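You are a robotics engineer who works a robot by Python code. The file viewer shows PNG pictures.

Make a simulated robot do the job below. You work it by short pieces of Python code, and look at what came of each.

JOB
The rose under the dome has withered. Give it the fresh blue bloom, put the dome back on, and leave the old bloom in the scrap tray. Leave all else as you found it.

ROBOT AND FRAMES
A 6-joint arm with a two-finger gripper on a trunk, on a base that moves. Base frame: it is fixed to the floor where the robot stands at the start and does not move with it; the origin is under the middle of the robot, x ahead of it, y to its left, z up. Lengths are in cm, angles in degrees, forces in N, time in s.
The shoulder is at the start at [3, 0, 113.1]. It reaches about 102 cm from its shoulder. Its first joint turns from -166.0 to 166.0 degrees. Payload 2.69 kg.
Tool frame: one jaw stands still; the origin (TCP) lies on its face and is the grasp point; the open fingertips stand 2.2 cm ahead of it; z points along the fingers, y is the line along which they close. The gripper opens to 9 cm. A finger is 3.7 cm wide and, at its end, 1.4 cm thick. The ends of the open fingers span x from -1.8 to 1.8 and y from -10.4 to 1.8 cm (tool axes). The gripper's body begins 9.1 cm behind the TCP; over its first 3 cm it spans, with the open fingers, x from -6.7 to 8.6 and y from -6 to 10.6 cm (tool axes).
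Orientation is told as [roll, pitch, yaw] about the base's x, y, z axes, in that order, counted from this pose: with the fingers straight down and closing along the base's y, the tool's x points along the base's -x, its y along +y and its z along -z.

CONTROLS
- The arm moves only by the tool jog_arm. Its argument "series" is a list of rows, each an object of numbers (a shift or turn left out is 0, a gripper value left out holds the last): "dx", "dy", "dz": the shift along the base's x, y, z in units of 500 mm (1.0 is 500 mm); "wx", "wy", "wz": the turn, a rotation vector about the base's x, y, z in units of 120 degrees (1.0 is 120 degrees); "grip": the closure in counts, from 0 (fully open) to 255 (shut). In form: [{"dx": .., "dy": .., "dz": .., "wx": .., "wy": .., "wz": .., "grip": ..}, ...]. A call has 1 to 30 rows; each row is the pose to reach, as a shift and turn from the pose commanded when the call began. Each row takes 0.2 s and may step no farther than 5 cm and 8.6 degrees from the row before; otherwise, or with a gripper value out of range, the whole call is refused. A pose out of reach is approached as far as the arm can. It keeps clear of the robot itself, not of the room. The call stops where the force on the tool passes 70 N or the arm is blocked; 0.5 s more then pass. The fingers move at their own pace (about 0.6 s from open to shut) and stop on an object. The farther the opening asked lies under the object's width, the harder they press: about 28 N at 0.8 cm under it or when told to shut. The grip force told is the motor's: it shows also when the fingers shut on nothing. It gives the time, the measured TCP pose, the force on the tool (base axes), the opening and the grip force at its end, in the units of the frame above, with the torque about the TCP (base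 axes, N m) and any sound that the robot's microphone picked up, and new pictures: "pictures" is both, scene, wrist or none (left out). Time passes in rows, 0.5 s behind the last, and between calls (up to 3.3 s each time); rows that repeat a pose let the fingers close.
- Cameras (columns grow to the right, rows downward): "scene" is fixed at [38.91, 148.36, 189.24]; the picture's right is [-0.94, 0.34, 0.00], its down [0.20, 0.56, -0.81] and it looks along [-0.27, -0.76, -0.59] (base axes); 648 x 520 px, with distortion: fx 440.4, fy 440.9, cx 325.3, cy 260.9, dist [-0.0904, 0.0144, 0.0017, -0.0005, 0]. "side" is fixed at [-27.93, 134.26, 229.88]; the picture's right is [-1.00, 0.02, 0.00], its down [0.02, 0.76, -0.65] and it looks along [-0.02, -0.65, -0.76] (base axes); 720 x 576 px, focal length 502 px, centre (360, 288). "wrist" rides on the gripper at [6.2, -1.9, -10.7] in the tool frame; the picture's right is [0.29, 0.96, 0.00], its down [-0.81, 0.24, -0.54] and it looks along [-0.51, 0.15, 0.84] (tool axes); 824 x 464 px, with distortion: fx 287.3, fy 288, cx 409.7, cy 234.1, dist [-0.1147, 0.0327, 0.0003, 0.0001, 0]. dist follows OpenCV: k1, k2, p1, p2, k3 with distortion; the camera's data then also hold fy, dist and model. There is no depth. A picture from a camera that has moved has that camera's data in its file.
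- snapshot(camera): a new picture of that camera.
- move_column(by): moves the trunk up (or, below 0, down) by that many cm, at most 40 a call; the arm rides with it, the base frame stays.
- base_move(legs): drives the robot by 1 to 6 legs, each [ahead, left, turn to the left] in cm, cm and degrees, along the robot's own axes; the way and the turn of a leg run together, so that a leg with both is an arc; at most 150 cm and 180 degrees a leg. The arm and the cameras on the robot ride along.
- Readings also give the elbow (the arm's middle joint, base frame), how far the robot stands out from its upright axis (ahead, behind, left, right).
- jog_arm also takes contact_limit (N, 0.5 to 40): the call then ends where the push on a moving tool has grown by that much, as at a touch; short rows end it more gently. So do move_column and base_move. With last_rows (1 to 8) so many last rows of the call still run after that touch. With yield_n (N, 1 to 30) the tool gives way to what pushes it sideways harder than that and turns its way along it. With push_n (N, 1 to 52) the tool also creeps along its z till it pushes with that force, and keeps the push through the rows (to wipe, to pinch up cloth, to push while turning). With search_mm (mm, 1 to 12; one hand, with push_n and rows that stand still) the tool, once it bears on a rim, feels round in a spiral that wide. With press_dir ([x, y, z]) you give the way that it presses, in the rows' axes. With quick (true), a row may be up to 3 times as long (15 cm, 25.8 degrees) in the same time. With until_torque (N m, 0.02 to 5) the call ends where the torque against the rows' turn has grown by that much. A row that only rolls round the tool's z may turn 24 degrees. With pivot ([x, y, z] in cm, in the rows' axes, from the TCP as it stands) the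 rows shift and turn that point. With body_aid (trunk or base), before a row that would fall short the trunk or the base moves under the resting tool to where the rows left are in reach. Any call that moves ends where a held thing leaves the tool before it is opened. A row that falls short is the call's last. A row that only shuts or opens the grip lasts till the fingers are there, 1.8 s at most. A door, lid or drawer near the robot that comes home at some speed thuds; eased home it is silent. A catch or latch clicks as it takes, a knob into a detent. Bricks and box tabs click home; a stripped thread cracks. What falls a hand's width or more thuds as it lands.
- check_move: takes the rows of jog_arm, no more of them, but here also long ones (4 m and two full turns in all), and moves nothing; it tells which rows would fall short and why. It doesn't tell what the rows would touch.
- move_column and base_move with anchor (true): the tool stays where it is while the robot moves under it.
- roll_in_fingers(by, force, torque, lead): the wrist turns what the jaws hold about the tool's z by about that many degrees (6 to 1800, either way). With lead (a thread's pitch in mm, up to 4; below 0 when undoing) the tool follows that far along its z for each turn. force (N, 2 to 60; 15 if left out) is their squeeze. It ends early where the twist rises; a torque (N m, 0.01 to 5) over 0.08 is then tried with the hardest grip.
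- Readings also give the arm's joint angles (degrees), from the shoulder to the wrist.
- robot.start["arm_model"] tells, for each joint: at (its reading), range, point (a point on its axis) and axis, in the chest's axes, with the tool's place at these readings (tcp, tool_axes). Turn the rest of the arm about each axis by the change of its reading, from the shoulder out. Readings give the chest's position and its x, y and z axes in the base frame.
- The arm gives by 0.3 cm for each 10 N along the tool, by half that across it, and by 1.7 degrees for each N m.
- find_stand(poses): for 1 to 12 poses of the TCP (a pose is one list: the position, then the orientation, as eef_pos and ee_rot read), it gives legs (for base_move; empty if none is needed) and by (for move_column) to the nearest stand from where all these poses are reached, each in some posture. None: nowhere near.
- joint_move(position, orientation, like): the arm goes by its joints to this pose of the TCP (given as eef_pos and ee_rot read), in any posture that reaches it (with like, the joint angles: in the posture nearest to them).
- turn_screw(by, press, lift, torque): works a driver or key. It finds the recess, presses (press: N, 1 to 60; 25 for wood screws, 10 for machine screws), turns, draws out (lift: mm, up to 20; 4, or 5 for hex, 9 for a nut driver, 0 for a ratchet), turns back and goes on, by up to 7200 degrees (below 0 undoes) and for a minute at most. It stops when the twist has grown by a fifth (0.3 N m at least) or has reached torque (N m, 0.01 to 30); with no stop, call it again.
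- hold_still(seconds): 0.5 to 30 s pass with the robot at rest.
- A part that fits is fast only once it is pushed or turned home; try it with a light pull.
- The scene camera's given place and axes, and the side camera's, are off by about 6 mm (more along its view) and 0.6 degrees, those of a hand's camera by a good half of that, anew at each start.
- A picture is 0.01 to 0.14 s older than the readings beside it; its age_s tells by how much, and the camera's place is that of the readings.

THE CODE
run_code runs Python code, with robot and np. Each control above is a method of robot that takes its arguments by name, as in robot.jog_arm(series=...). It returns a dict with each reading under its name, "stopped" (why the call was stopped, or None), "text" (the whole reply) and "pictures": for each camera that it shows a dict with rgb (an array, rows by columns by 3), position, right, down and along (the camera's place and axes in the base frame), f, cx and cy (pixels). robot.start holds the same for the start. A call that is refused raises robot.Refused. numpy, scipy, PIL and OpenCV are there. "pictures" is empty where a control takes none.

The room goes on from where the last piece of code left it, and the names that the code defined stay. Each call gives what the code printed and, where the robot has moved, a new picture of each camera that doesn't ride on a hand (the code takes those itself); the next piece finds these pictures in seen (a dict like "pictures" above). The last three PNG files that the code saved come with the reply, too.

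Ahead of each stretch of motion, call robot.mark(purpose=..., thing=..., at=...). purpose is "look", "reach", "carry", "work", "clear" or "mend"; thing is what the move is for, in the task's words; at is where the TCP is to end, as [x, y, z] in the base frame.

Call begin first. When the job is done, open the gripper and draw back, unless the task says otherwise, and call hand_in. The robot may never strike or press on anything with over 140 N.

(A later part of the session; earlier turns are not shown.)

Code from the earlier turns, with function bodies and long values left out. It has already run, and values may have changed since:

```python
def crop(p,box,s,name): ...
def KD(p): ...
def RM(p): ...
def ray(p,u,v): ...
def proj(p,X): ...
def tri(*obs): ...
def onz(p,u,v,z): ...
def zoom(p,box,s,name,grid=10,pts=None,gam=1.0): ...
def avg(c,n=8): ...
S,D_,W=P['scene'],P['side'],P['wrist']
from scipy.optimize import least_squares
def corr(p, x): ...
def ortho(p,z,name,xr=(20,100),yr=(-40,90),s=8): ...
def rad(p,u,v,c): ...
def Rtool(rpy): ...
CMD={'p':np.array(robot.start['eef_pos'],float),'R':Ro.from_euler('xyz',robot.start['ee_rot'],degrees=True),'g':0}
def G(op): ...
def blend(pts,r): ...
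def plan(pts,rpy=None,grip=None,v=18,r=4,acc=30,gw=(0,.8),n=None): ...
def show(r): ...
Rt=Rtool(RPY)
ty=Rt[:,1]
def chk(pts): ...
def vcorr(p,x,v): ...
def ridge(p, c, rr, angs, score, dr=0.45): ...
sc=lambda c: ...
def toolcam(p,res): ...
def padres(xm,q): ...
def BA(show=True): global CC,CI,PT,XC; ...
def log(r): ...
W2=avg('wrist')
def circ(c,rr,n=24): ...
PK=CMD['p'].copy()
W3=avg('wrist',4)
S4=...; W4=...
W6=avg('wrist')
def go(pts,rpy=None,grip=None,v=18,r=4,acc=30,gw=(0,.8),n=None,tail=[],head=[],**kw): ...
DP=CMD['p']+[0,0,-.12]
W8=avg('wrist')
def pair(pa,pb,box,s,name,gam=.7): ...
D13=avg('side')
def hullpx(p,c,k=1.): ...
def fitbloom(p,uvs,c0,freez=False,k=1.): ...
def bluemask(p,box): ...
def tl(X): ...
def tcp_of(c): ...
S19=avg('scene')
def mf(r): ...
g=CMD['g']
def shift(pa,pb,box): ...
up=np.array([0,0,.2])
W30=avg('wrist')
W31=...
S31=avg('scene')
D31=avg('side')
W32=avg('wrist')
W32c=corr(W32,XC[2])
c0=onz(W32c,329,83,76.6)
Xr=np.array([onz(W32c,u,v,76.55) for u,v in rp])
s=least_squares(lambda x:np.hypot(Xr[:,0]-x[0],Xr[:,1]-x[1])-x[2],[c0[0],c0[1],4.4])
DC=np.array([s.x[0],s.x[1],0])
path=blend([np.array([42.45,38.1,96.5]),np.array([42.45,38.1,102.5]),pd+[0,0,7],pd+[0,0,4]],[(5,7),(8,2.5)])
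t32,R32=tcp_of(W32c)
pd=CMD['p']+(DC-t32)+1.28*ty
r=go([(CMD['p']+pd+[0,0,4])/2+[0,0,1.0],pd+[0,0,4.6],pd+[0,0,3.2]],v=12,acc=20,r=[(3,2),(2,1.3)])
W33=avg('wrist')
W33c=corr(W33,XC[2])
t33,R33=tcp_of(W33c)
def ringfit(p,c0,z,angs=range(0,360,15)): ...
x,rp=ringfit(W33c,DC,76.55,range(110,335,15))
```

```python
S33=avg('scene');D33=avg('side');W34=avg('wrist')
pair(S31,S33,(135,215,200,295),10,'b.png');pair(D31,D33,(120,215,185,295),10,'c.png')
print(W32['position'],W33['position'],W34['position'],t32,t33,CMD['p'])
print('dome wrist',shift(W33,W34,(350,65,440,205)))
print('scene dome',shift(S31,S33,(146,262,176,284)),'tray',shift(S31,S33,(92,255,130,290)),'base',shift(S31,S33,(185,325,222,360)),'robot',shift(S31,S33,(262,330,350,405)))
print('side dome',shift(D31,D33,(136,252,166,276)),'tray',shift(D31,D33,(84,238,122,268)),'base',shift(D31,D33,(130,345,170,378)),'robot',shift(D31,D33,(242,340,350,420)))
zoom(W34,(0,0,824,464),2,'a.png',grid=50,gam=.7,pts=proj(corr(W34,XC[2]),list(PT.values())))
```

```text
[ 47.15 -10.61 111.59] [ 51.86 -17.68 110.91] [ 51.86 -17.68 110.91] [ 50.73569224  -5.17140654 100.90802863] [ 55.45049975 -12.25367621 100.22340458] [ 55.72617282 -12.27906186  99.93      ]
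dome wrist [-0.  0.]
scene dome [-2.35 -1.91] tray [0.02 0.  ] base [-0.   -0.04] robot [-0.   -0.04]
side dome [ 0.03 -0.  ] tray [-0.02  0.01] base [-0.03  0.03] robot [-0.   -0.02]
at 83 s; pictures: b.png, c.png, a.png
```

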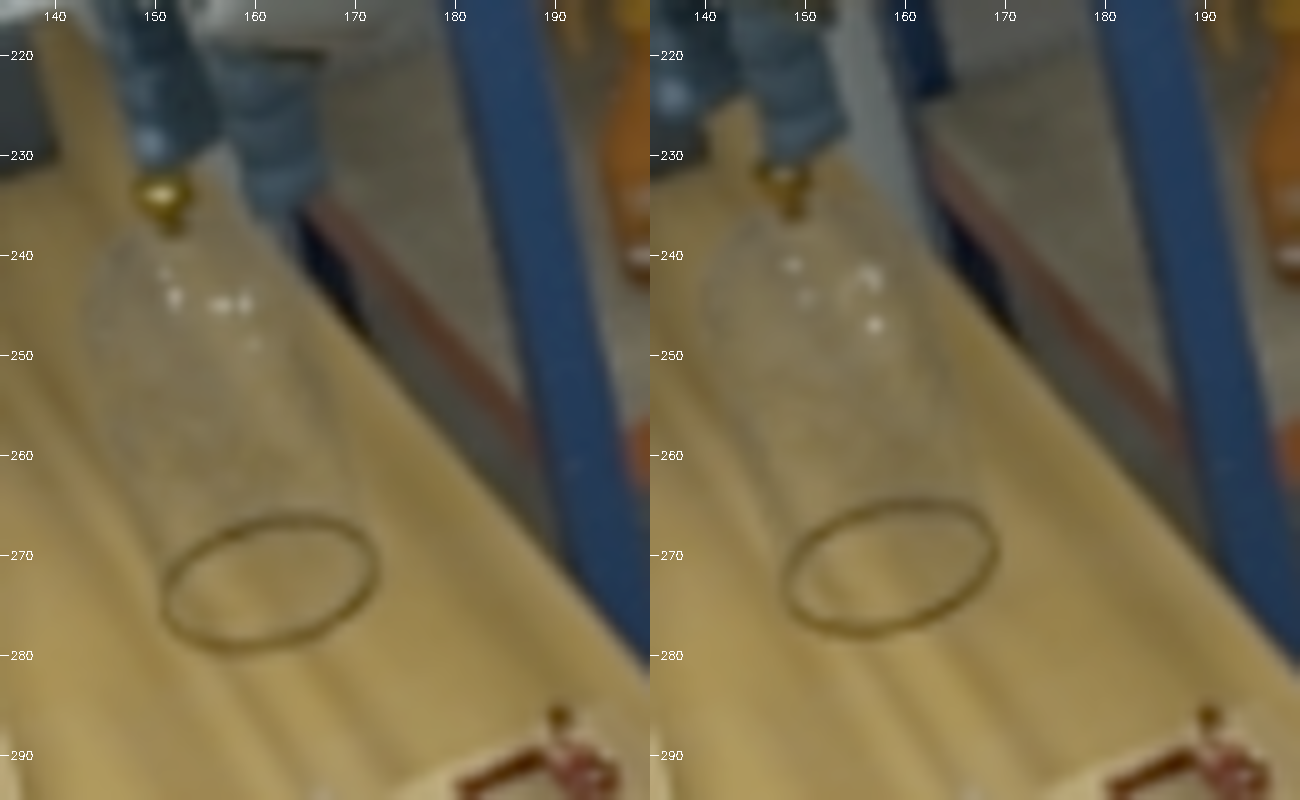

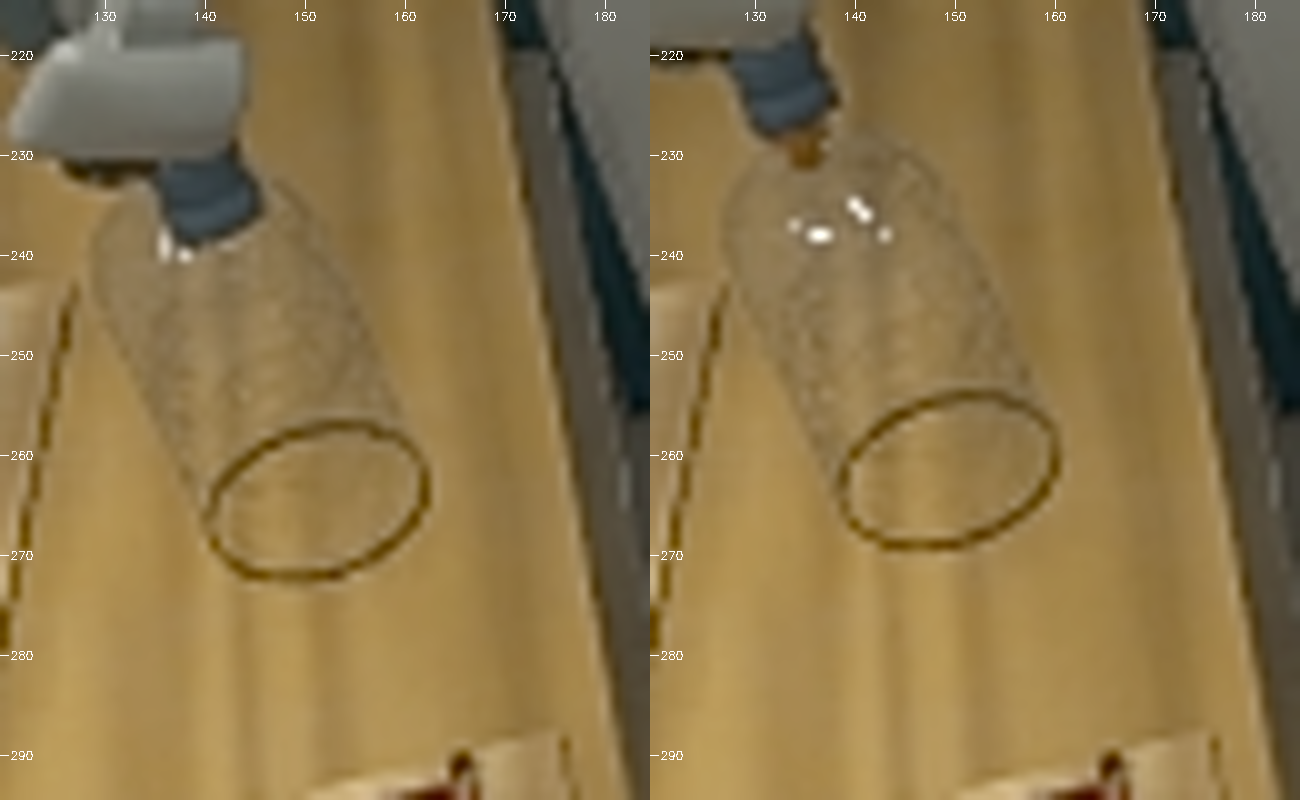

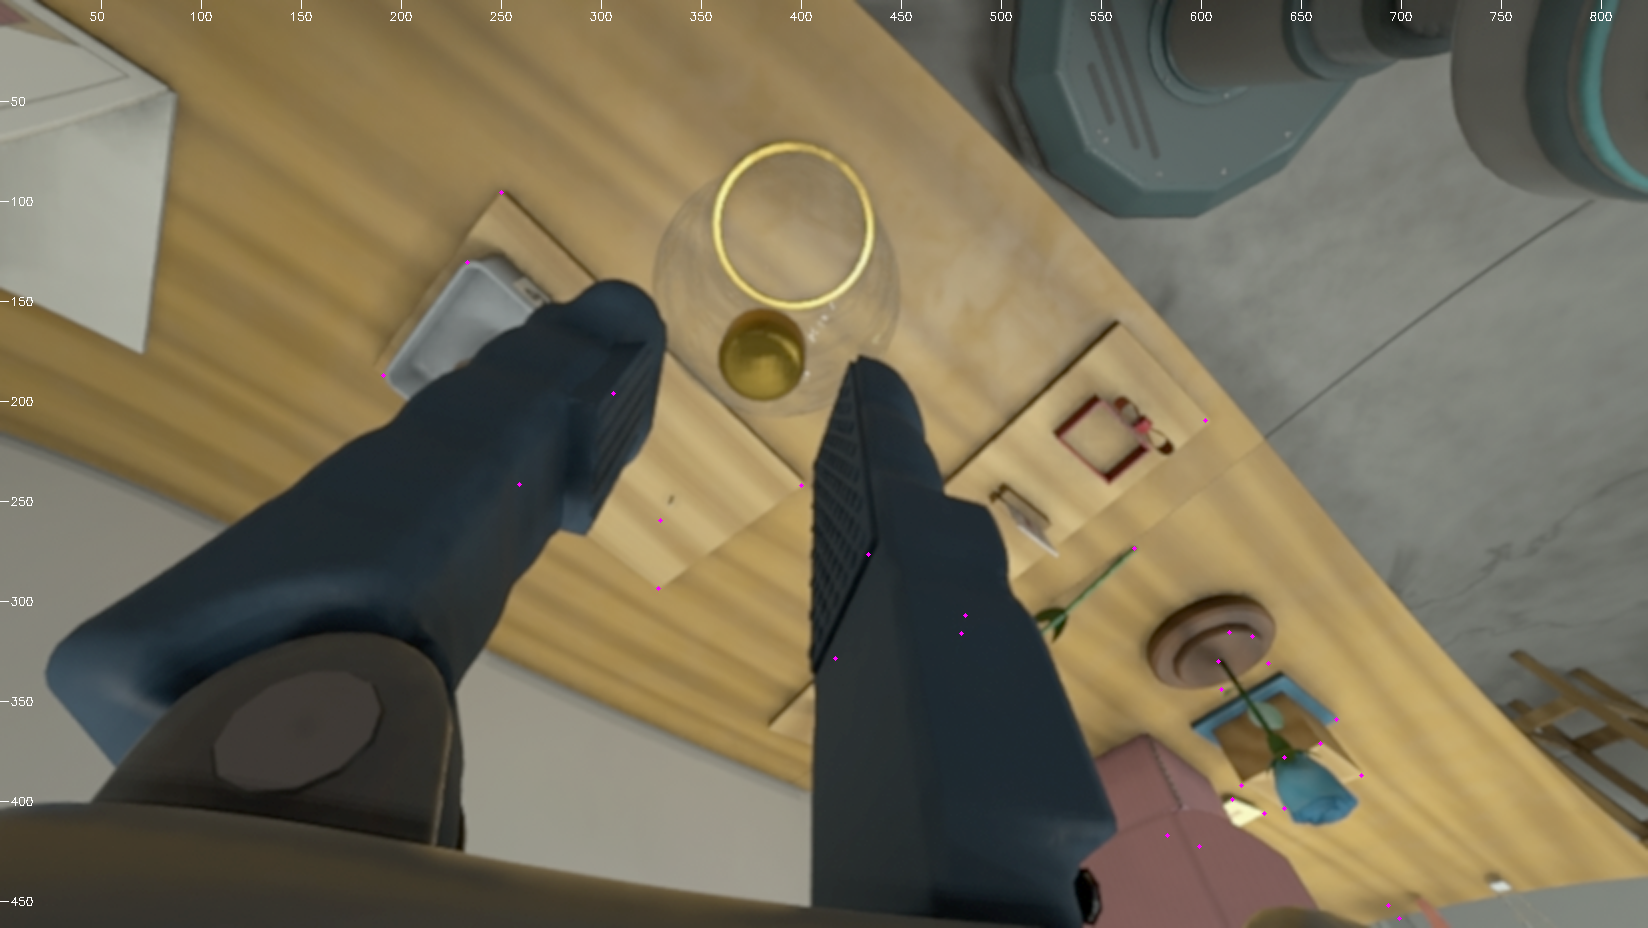

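```python
print(onz(CC['D'],149.4,261.5,76.55),onz(CC['S'],158.6,271.3,76.55),'ref: first park',onz(CC['D'],157.5,275,76.55),x.round(2))
kn=onz(W33c,380.3,181.3,96.55);rel=Rt.T@(kn-t33);print(kn,rel)
cen=(kn+np.r_[x[:2],96.55])/2
pd=CMD['p']+(cen-t33)+1.27*ty;pd[2]=CMD['p'][2]+(96.8-t33[2])+.08;print(pd)
ok=np.linalg.norm(onz(CC['D'],149.4,261.5,76.55)[:2]-x[:2])<.8
if ok:
    robot.mark(purpose='reach',thing='dome',at=[float(v) for v in pd])
    r=go([pd+[0,0,2.0],pd],v=6,acc=15,r=[(1.2,.6)]);log(r)
    W35=avg('wrist');pair(W2,W35,(300,55,480,260),4,'a.png',gam=.6)
```

```text
[ 56.76 -13.36  76.55] [ 56.81 -12.73  76.55] ref: first park [51.53 -5.61 76.55] [ 56.67 -13.79   4.36]
[ 56.62 -13.75  96.55] [ 0.06592923 -1.8979908   3.67340458]
[ 56.10427091 -12.82198471  96.58659542]
{'stopped': None, 'time_s': 83.9, 'eef_pos': [55.93, -12.86, 96.76], 'ee_rot': [0.0, -0.2, 40.3], 'ft_force': [0.2, 0.3, -0.1], 'torque': [-0.02, -0.01, -0.01], 'opening': 3.98, 'grasp_force': 0.1, 'joint angles': [13.8, 32.8, 0.0, 103.5, 0.3, 43.3, -54.3]} []
meas-cmd [-0.17 -0.04  0.17]
at 84 s; pictures: scene, side, a.png
```

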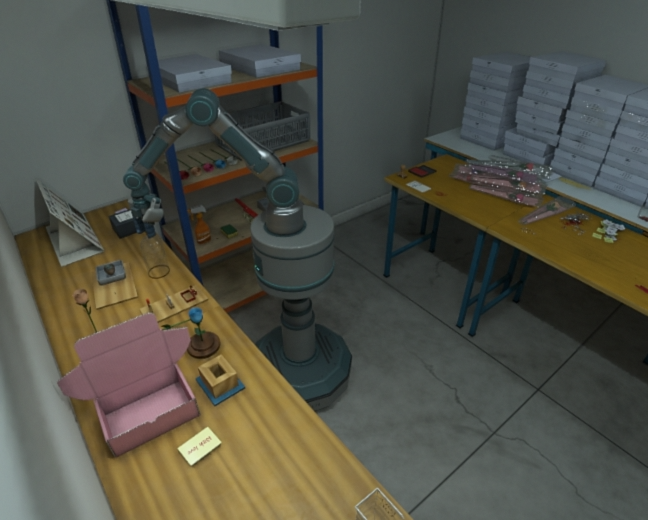

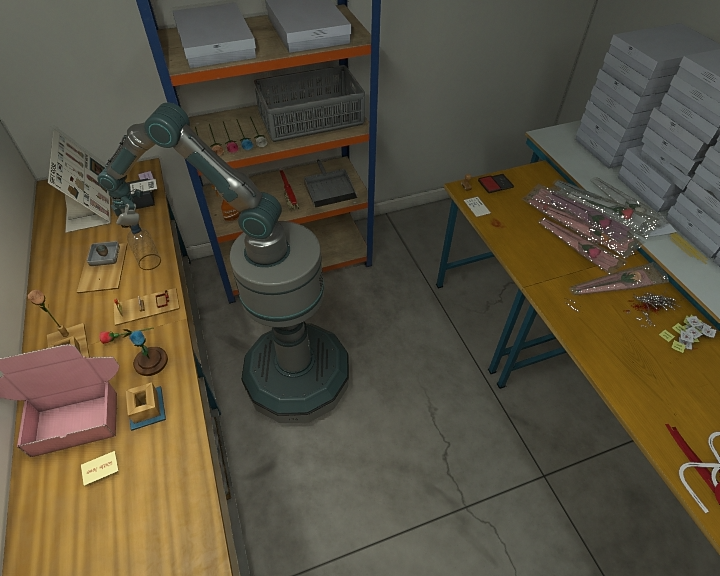

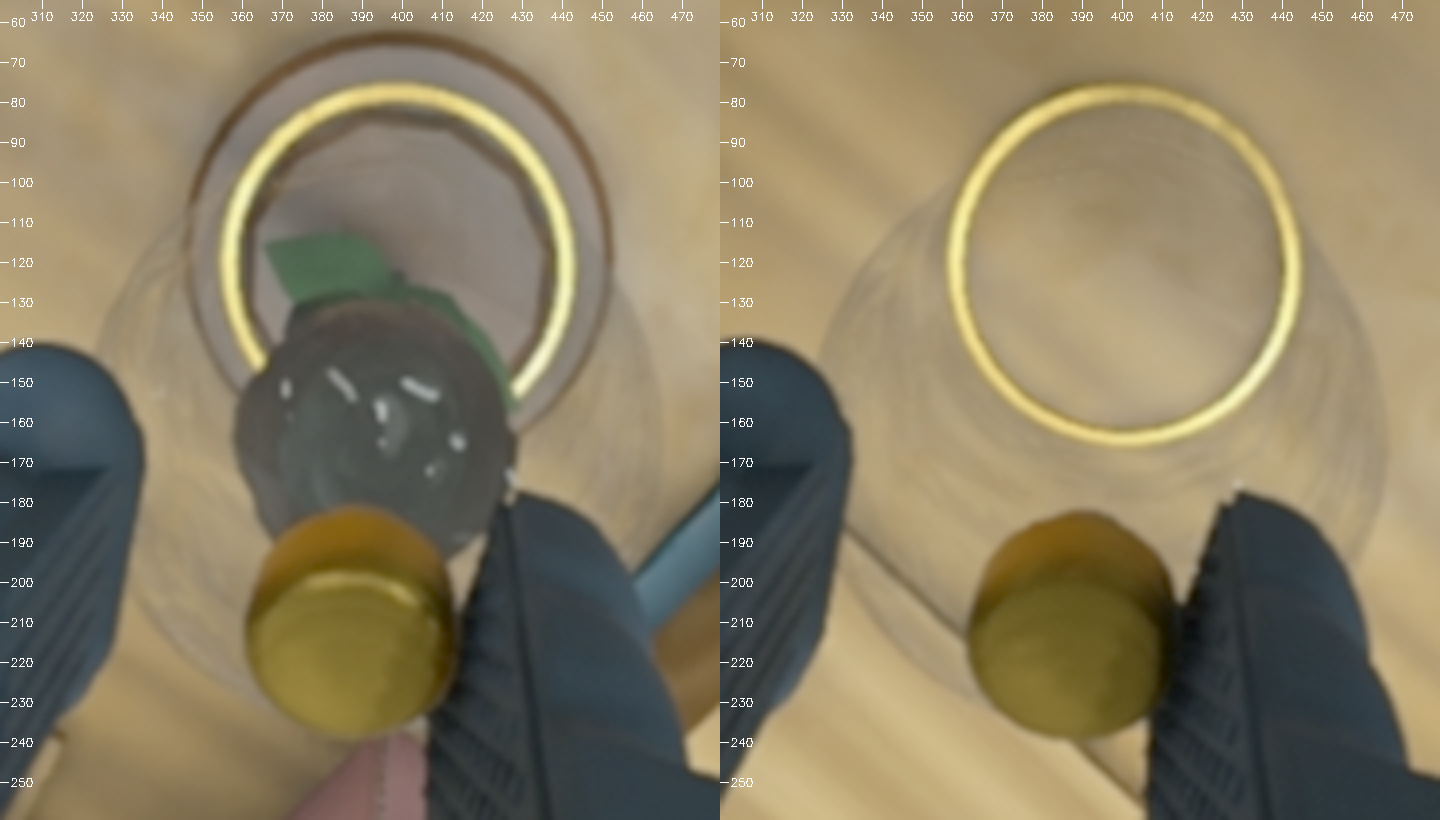

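```python
r=go([CMD['p']-0.04*ty],grip=G(2.3),n=2,gw=(0,1),tail=[G(1.7),G(1.2),G(1.2)]);log(r)
if 2.0<r['opening']<2.4 and r['grasp_force']>15 and not r['stopped']:
    robot.mark(purpose='carry',thing='dome',at=[float(v) for v in PK])
    r=go([CMD['p']+[0,0,21],PK+[0,0,19],PK+[0,0,17]],v=18,acc=20,r=[(13,12),(6,1.5)]);log(r);mf(r)
    W36=avg('wrist');pair(W4,W36,(320,45,480,250),5,'a.png',gam=.6)
    S36=avg('scene');pair(S4,S36,(160,240,230,365),8,'b.png')
```

```text
{'stopped': None, 'time_s': 85.6, 'eef_pos': [56.13, -12.99, 96.71], 'ee_rot': [0.1, 0.2, 40.3], 'ft_force': [-0.3, -1.1, 2.0], 'torque': [0.03, 0.02, -0.02], 'opening': 2.2, 'grasp_force': 27.7, 'joint angles': [13.6, 33.0, 0.0, 102.9, -0.2, 44.1, -53.8]} []
meas-cmd [ 0.   -0.14  0.12]
{'stopped': None, 'time_s': 91.5, 'eef_pos': [43.01, 37.08, 115.74], 'ee_rot': [0.2, 0.0, 40.2], 'ft_force': [-0.6, 0.5, -1.6], 'torque': [-0.02, 0.01, -0.03], 'opening': 2.2, 'grasp_force': 27.0, 'joint angles': [-42.6, 20.5, 0.0, 90.7, 0.1, 68.5, 2.4]} []
meas-cmd [-0.29 -0.01  0.12]
[]
at 91 s; pictures: scene, side, a.png, b.png
```

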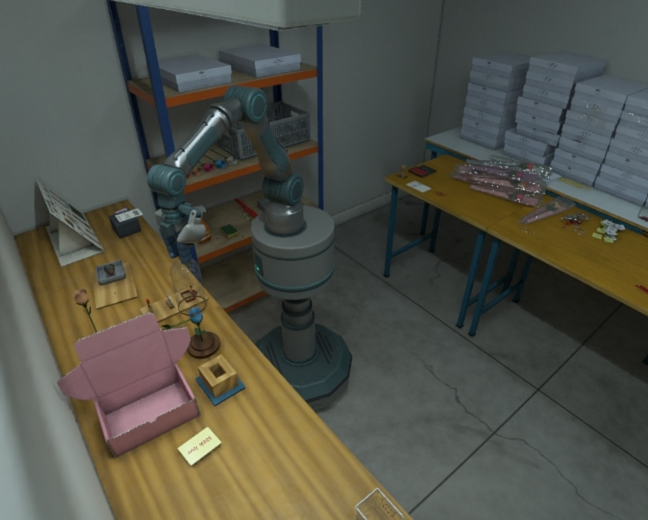

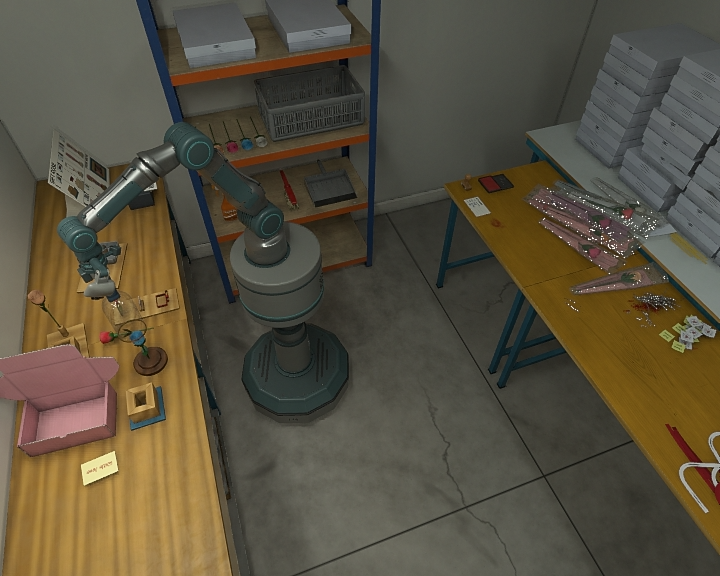

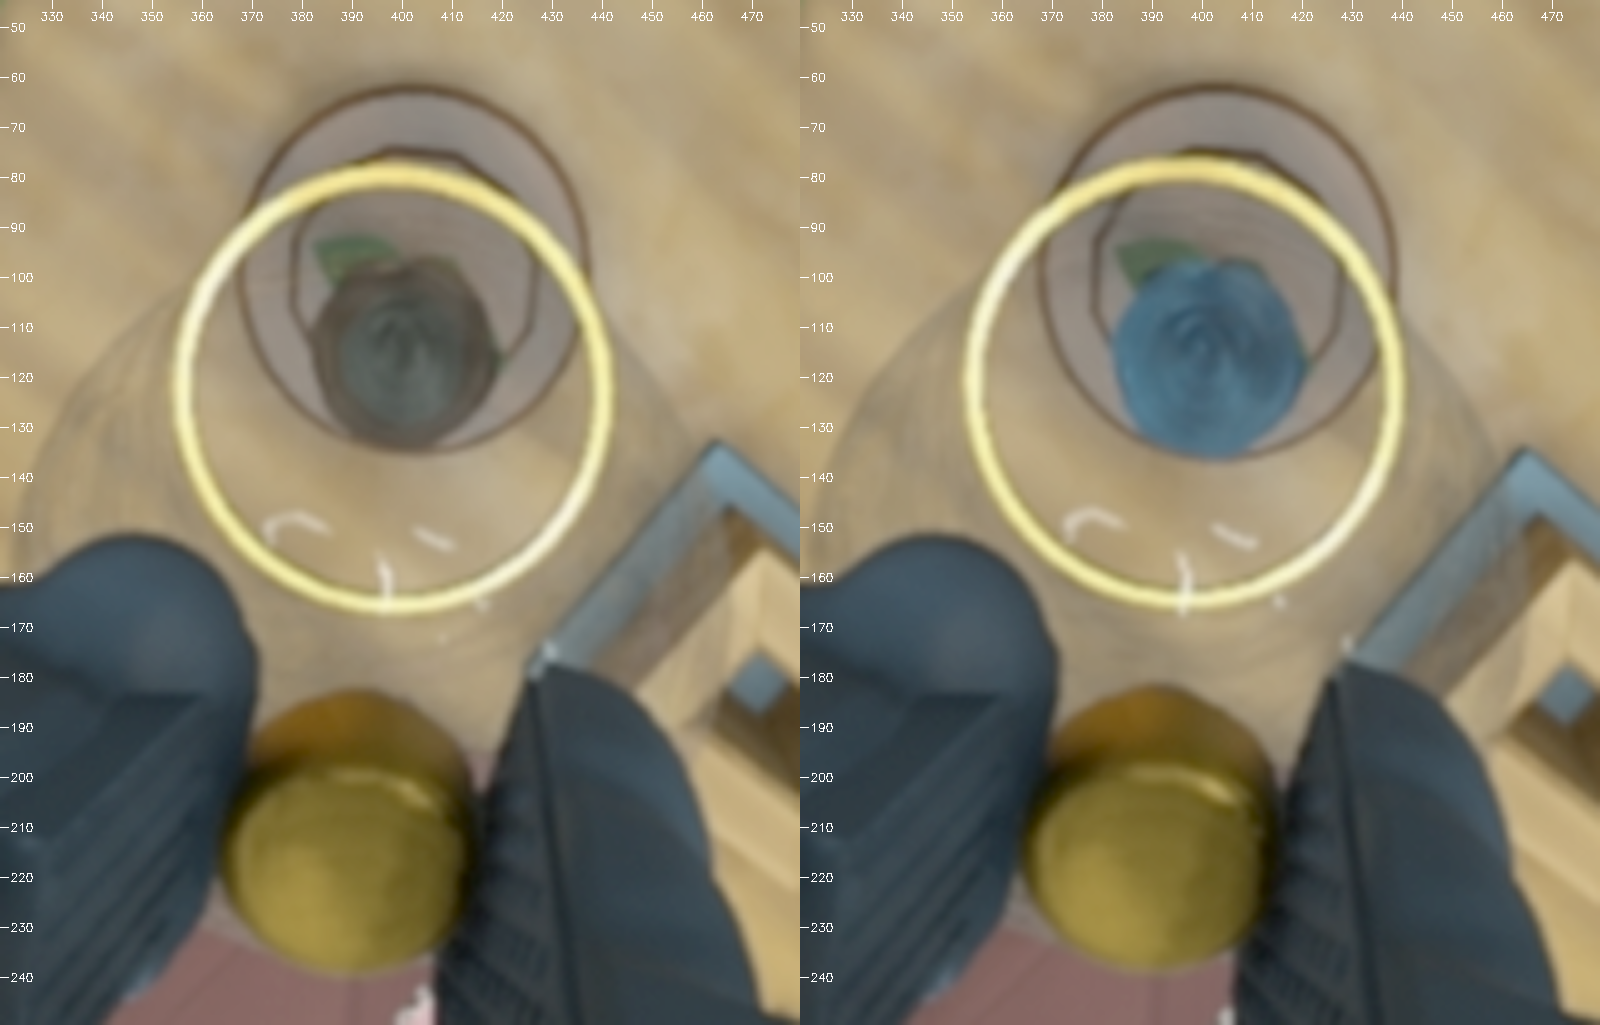

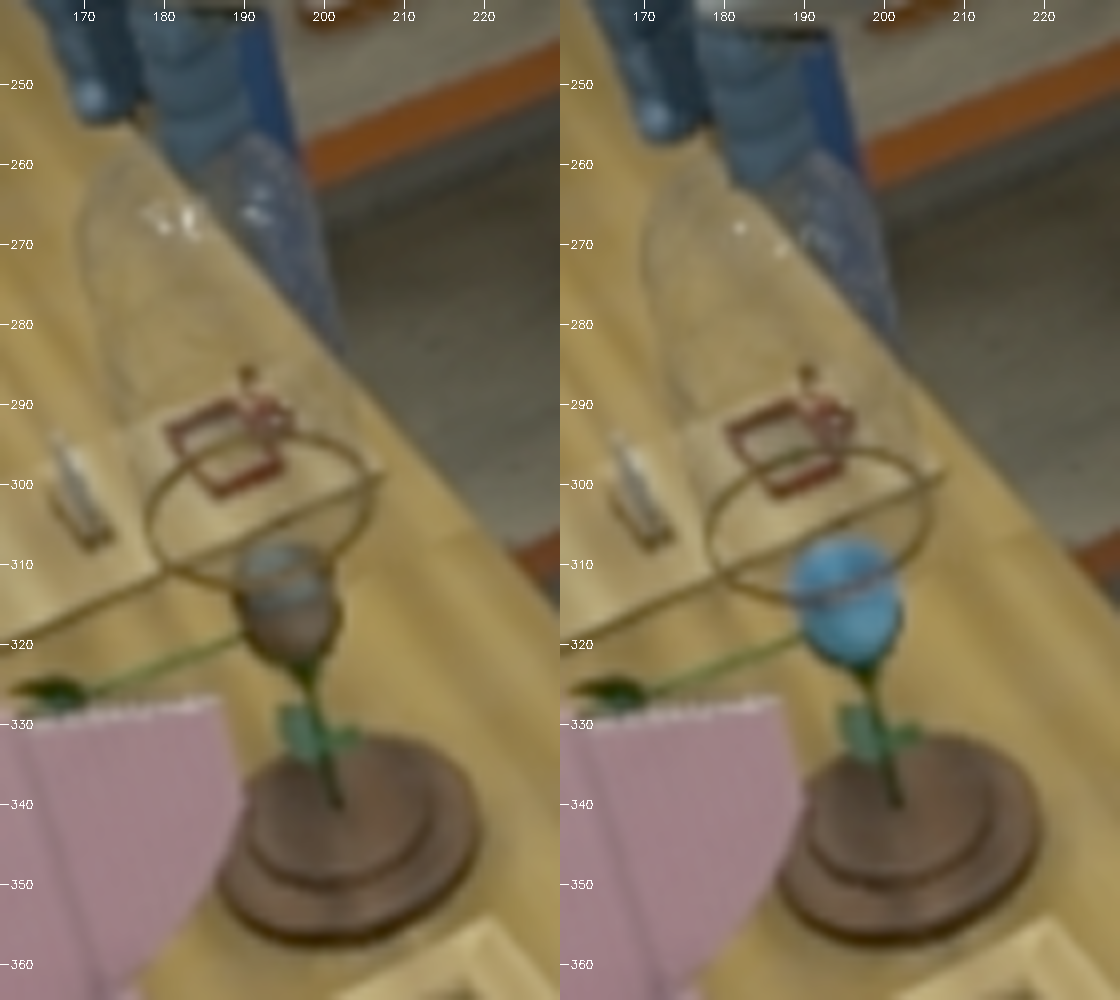

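```python
def basefit(p,angs,c0=(44.02,36.03)):
    rp=ridge(p,[c0[0],c0[1],77.9],5.45,angs,lambda c:-c[:,2]-c[:,1],dr=.4)
    Xr=np.array([onz(p,u,v,77.9) for u,v in rp])
    s=least_squares(lambda x:np.hypot(Xr[:,0]-x[0],Xr[:,1]-x[1])-x[2],[c0[0],c0[1],5.4],loss='soft_l1',f_scale=.05);return s.x,rp
def align(p,res_z,angs_ring,angs_base):
    pc=corr(p,XC[2]);t,R=tcp_of(pc);zr=t[2]-20.27
    x,rp=ringfit(pc,[43.95,36.0],zr,angs_ring);b,bp=basefit(pc,angs_base)
    print('tcp',t.round(2),'ring',x.round(2),'z',round(zr,2),'base',b.round(2),'base-ring',(b-x)[:2].round(2));return (b-x)[:2],rp,bp
near=list(range(125,320,10))
d0,rp,bp=align(W3,0,near,near)
ang=list(range(175,275,10))+list(range(345,365,10))+list(range(85,105,10))
align(W4,0,range(0,360,15),ang)
d1,rp,bp=align(W36,0,range(0,360,15),ang)
zoom(W36,(335,45,460,180),6,'a.png',gam=.6,pts=list(rp)+list(bp))
d1=np.clip(d1,-.35,.35)
pf=CMD['p']+np.r_[d1,0];pf[2]=PK[2]
r=go([pf+[0,0,13],pf+[0,0,1.8]],v=8,acc=12,r=2);log(r);mf(r)
W37=avg('wrist');d2,rp,bp=align(W37,0,near,near)
zoom(W37,(335,45,465,200),6,'b.png',gam=.6,pts=list(rp)+list(bp))
```

```text
tcp [43.12 36.98 98.78] ring [43.98 36.    4.37] z 78.51 base [43.86 36.04  5.54] base-ring [-0.12  0.04]
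tcp [ 43.13  37.23 116.77] ring [44.16 36.32  4.38] z 96.5 base [43.99 36.2   5.57] base-ring [-0.17 -0.12]
tcp [ 43.25  37.07 115.86] ring [44.41 35.93  4.37] z 95.59 base [44.05 36.03  5.58] base-ring [-0.36  0.1 ]
{'stopped': None, 'time_s': 94.4, 'eef_pos': [42.76, 37.03, 100.6], 'ee_rot': [0.2, 0.0, 40.2], 'ft_force': [-0.1, -0.1, -1.8], 'torque': [-0.03, -0.02, -0.01], 'opening': 2.2, 'grasp_force': 27.6, 'joint angles': [-43.0, 29.4, 0.0, 102.1, 0.1, 48.2, 2.7]} []
meas-cmd [-0.19 -0.16  0.18]
[]
tcp [ 42.89  37.13 100.57] ring [43.99 35.9   4.37] z 80.3 base [44.05 36.    5.53] base-ring [0.05 0.1 ]
at 94 s; pictures: scene, side, a.png, b.png
```

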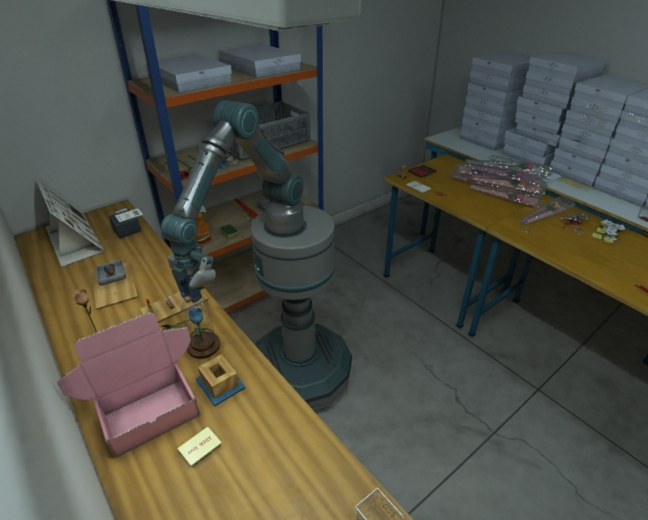

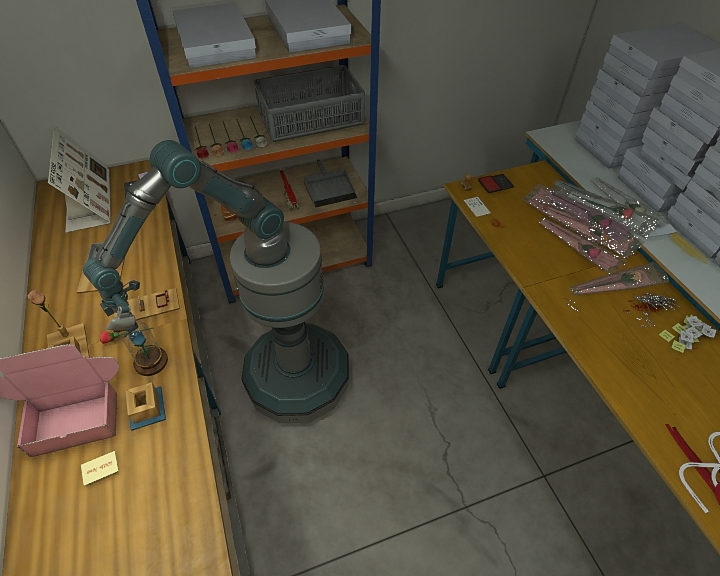

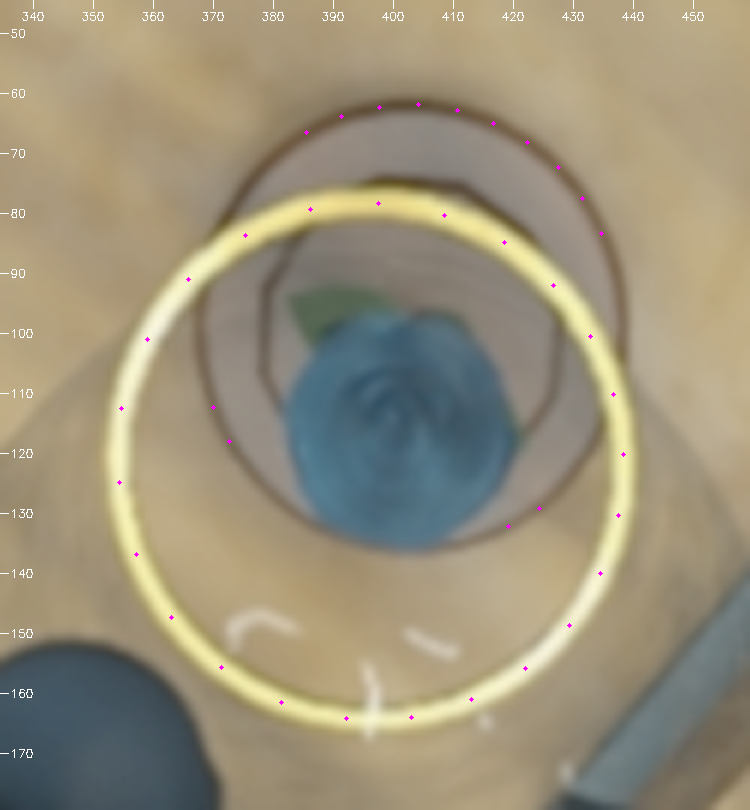

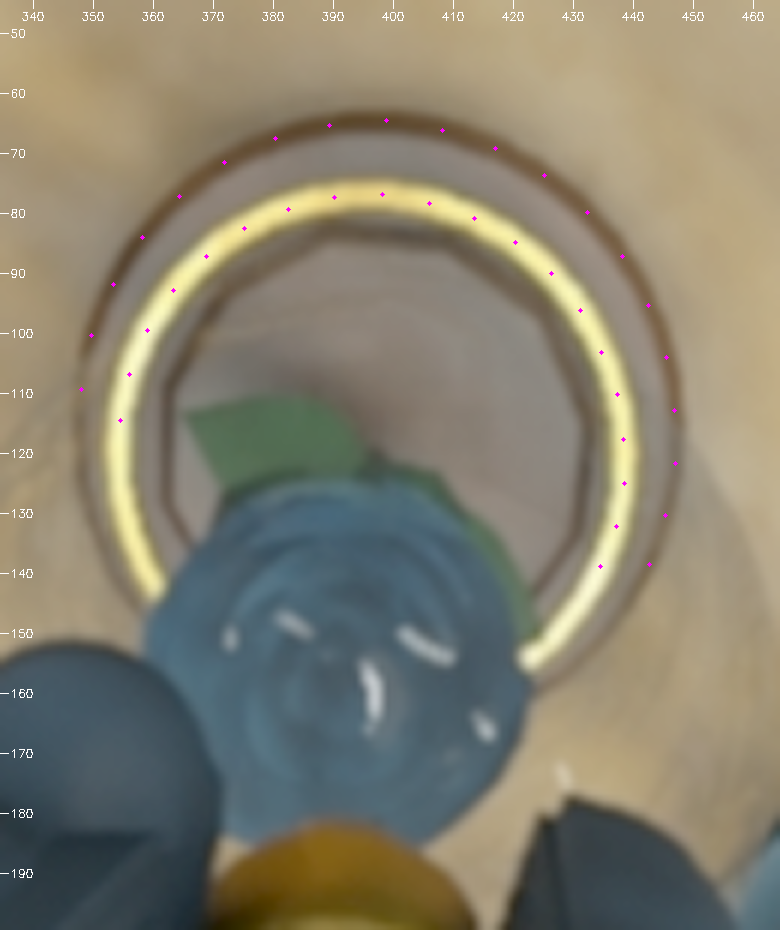

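```python
pf2=CMD['p']+[.06,.08,0];pf2[2]=98.2
r=go([pf2],n=9,v=2,acc=100,contact_limit=3.5);mf(r)
W38=avg('wrist');d3,rp,bp=align(W38,0,near,near)
pair(W3,W38,(320,45,480,250),5,'a.png',gam=.6)
S38=avg('scene');D38=avg('side');pair(D_,D38,(115,325,175,382),11,'b.png')
```

```text
{'stopped': "stopped in row 9: the force on the tool changed by as much as was asked; the commanded pose now lies on the row's line, as far along as the tool got", 'time_s': 96.8, 'eef_pos': [42.92, 37.1, 98.78], 'ee_rot': [0.2, -0.1, 40.2], 'ft_force': [-0.1, 0.0, -0.5], 'torque': [0.06, 0.02, 0.04], 'opening': 2.2, 'grasp_force': 27.5, 'joint angles': [-43.0, 30.9, 0.0, 102.8, 0.1, 46.1, 2.7]} []
cmd now [43.   37.25 98.68]
[]
tcp [42.97 37.09 98.99] ring [44.05 35.84  4.37] z 78.72 base [44.06 35.96  5.57] base-ring [0.01 0.12]
at 97 s; pictures: scene, side, a.png, b.png
```

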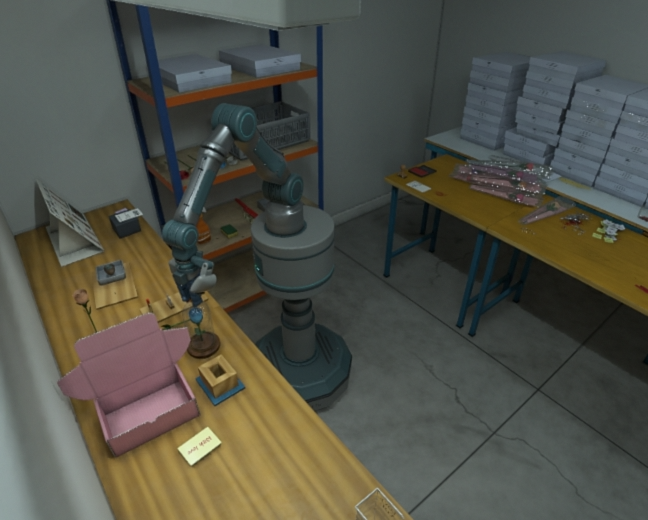

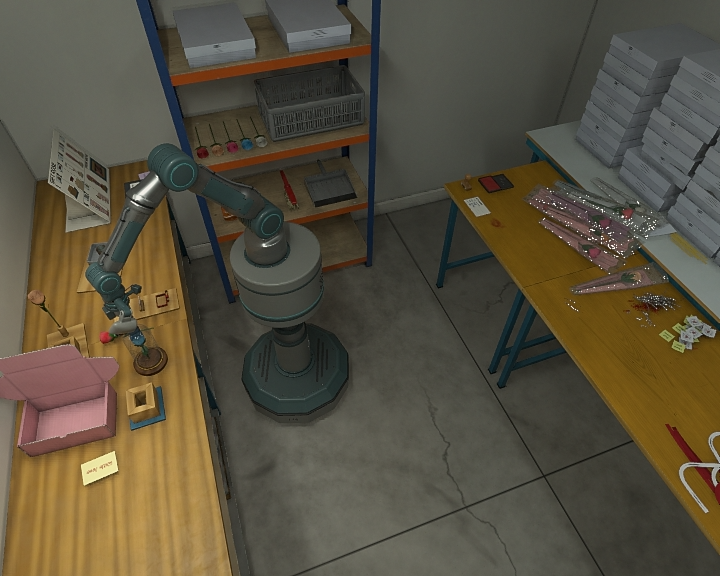

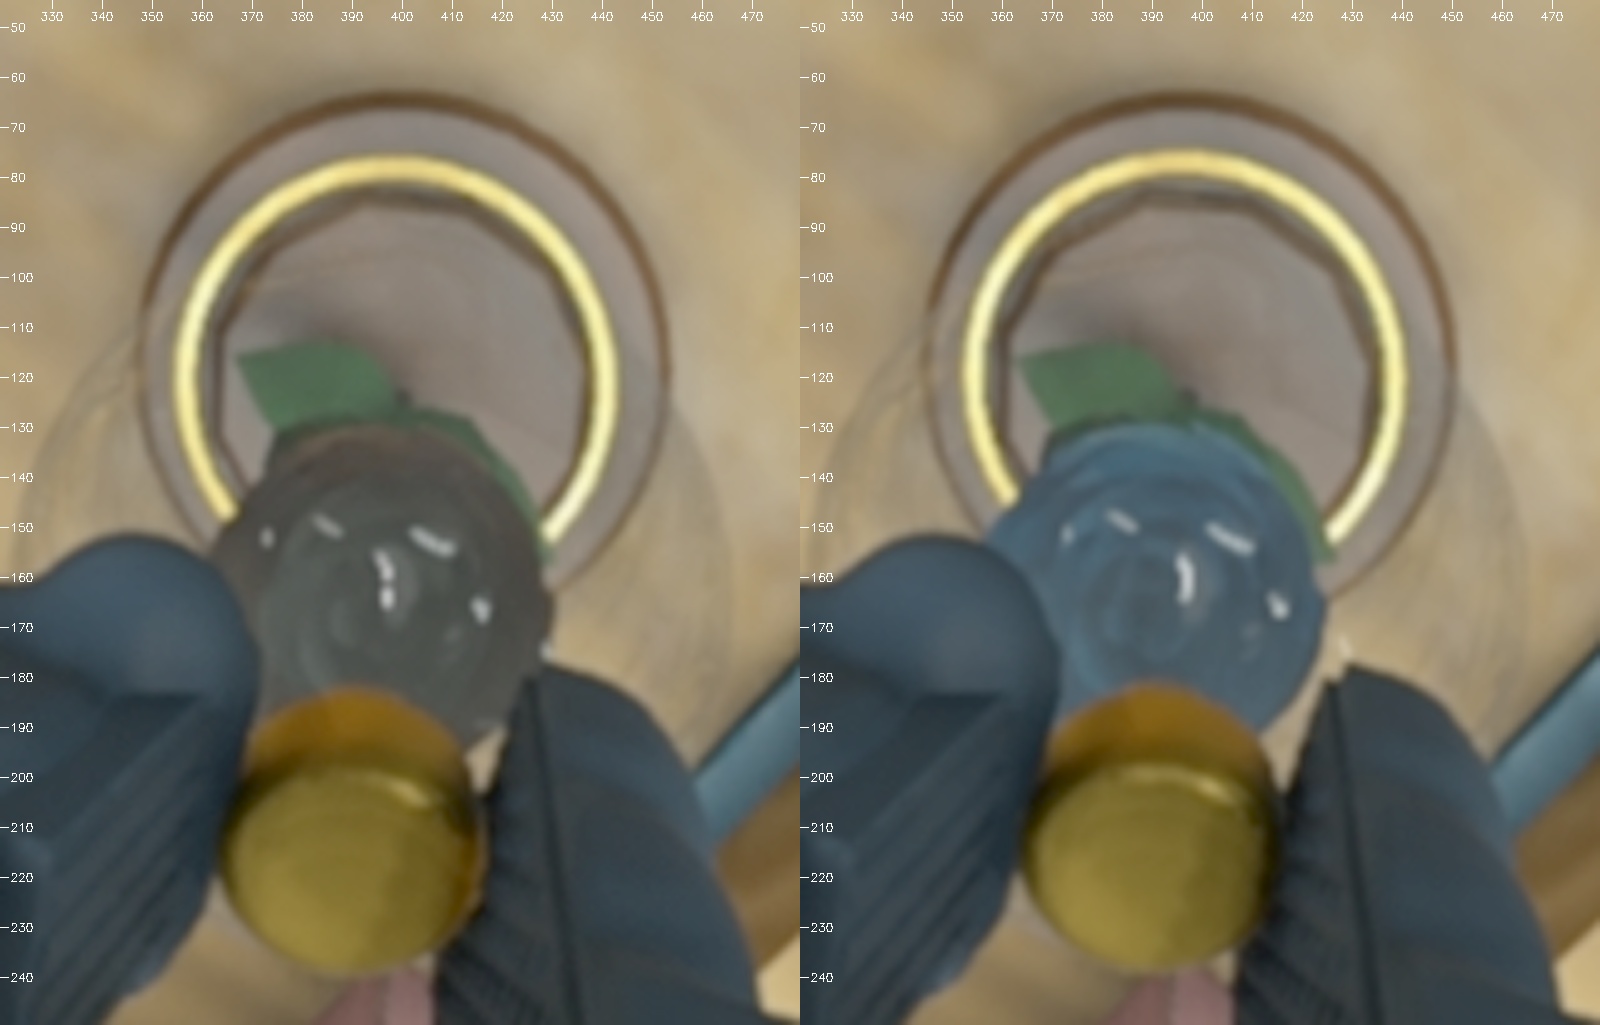

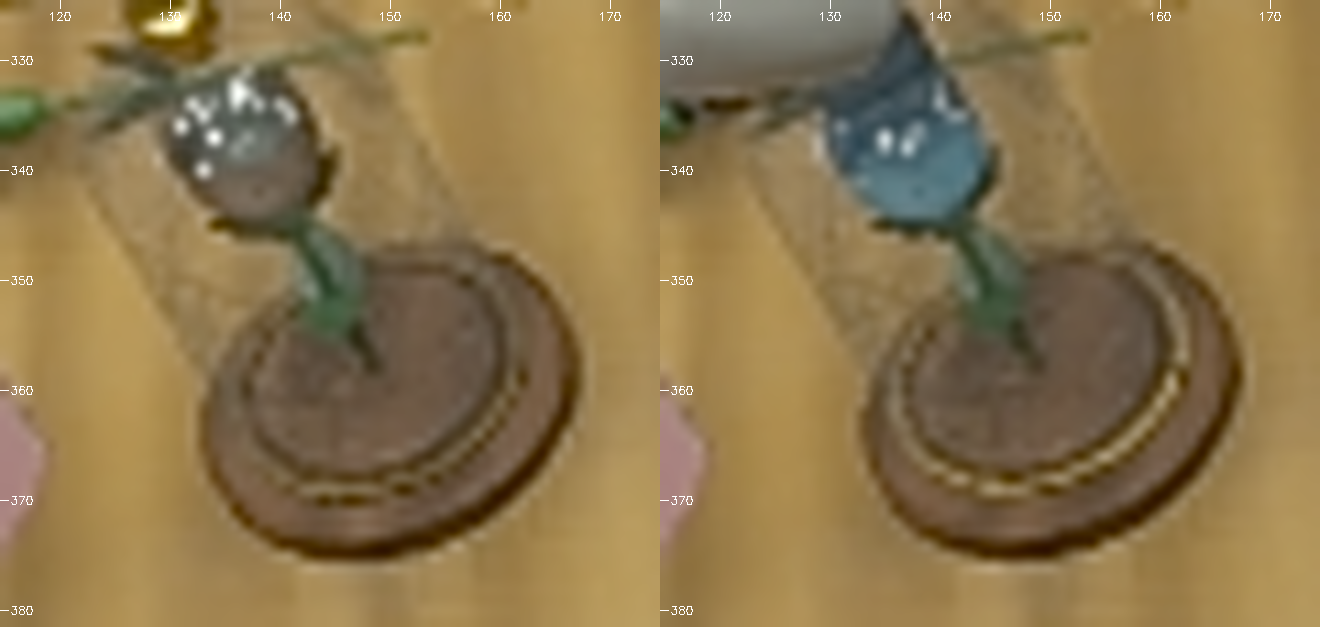

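```python
END=np.array([27.,30.,110.])
robot.mark(purpose='clear',thing='dome',at=[float(v) for v in END])
dn=np.array([0,0,-.08])
r=go([CMD['p']+.25*ty+[0,0,10],END],head=[(dn,G(1.2)),(dn,G(2.4)),(dn+.05*ty,G(3.6)),(dn+.2*ty,G(3.9))],grip=0,gw=(.3,.9),v=15,acc=20,r=[(5,6)]);mf(r)
h=robot.hold_still(seconds=1.0);mf(h)
SF=avg('scene');DF=avg('side');WF=avg('wrist')
pair(S,SF,(60,240,260,420),4,'a.png',gam=.8);pair(D_,DF,(20,230,200,440),4,'b.png',gam=.8)
WFc=corr(WF,XC[2]);zoom(WF,(0,0,824,464),2,'c.png',grid=50,gam=.8,pts=proj(WFc,[PT['knobtop'],PT['stemfoot']]))
```

```text
{'stopped': None, 'time_s': 100.4, 'eef_pos': [26.72, 29.89, 110.29], 'ee_rot': [-0.1, -0.1, 40.3], 'ft_force': [-0.3, 0.2, 0.5], 'torque': [0.03, -0.01, -0.02], 'opening': 9.01, 'grasp_force': 0.0, 'joint angles': [-51.7, 2.4, 0.0, 124.6, -0.2, 52.8, 11.7]} []
[]
['mean force: [-0.01, -0.19, -0.22]']
at 101 s; pictures: scene, side, a.png, b.png, c.png
```

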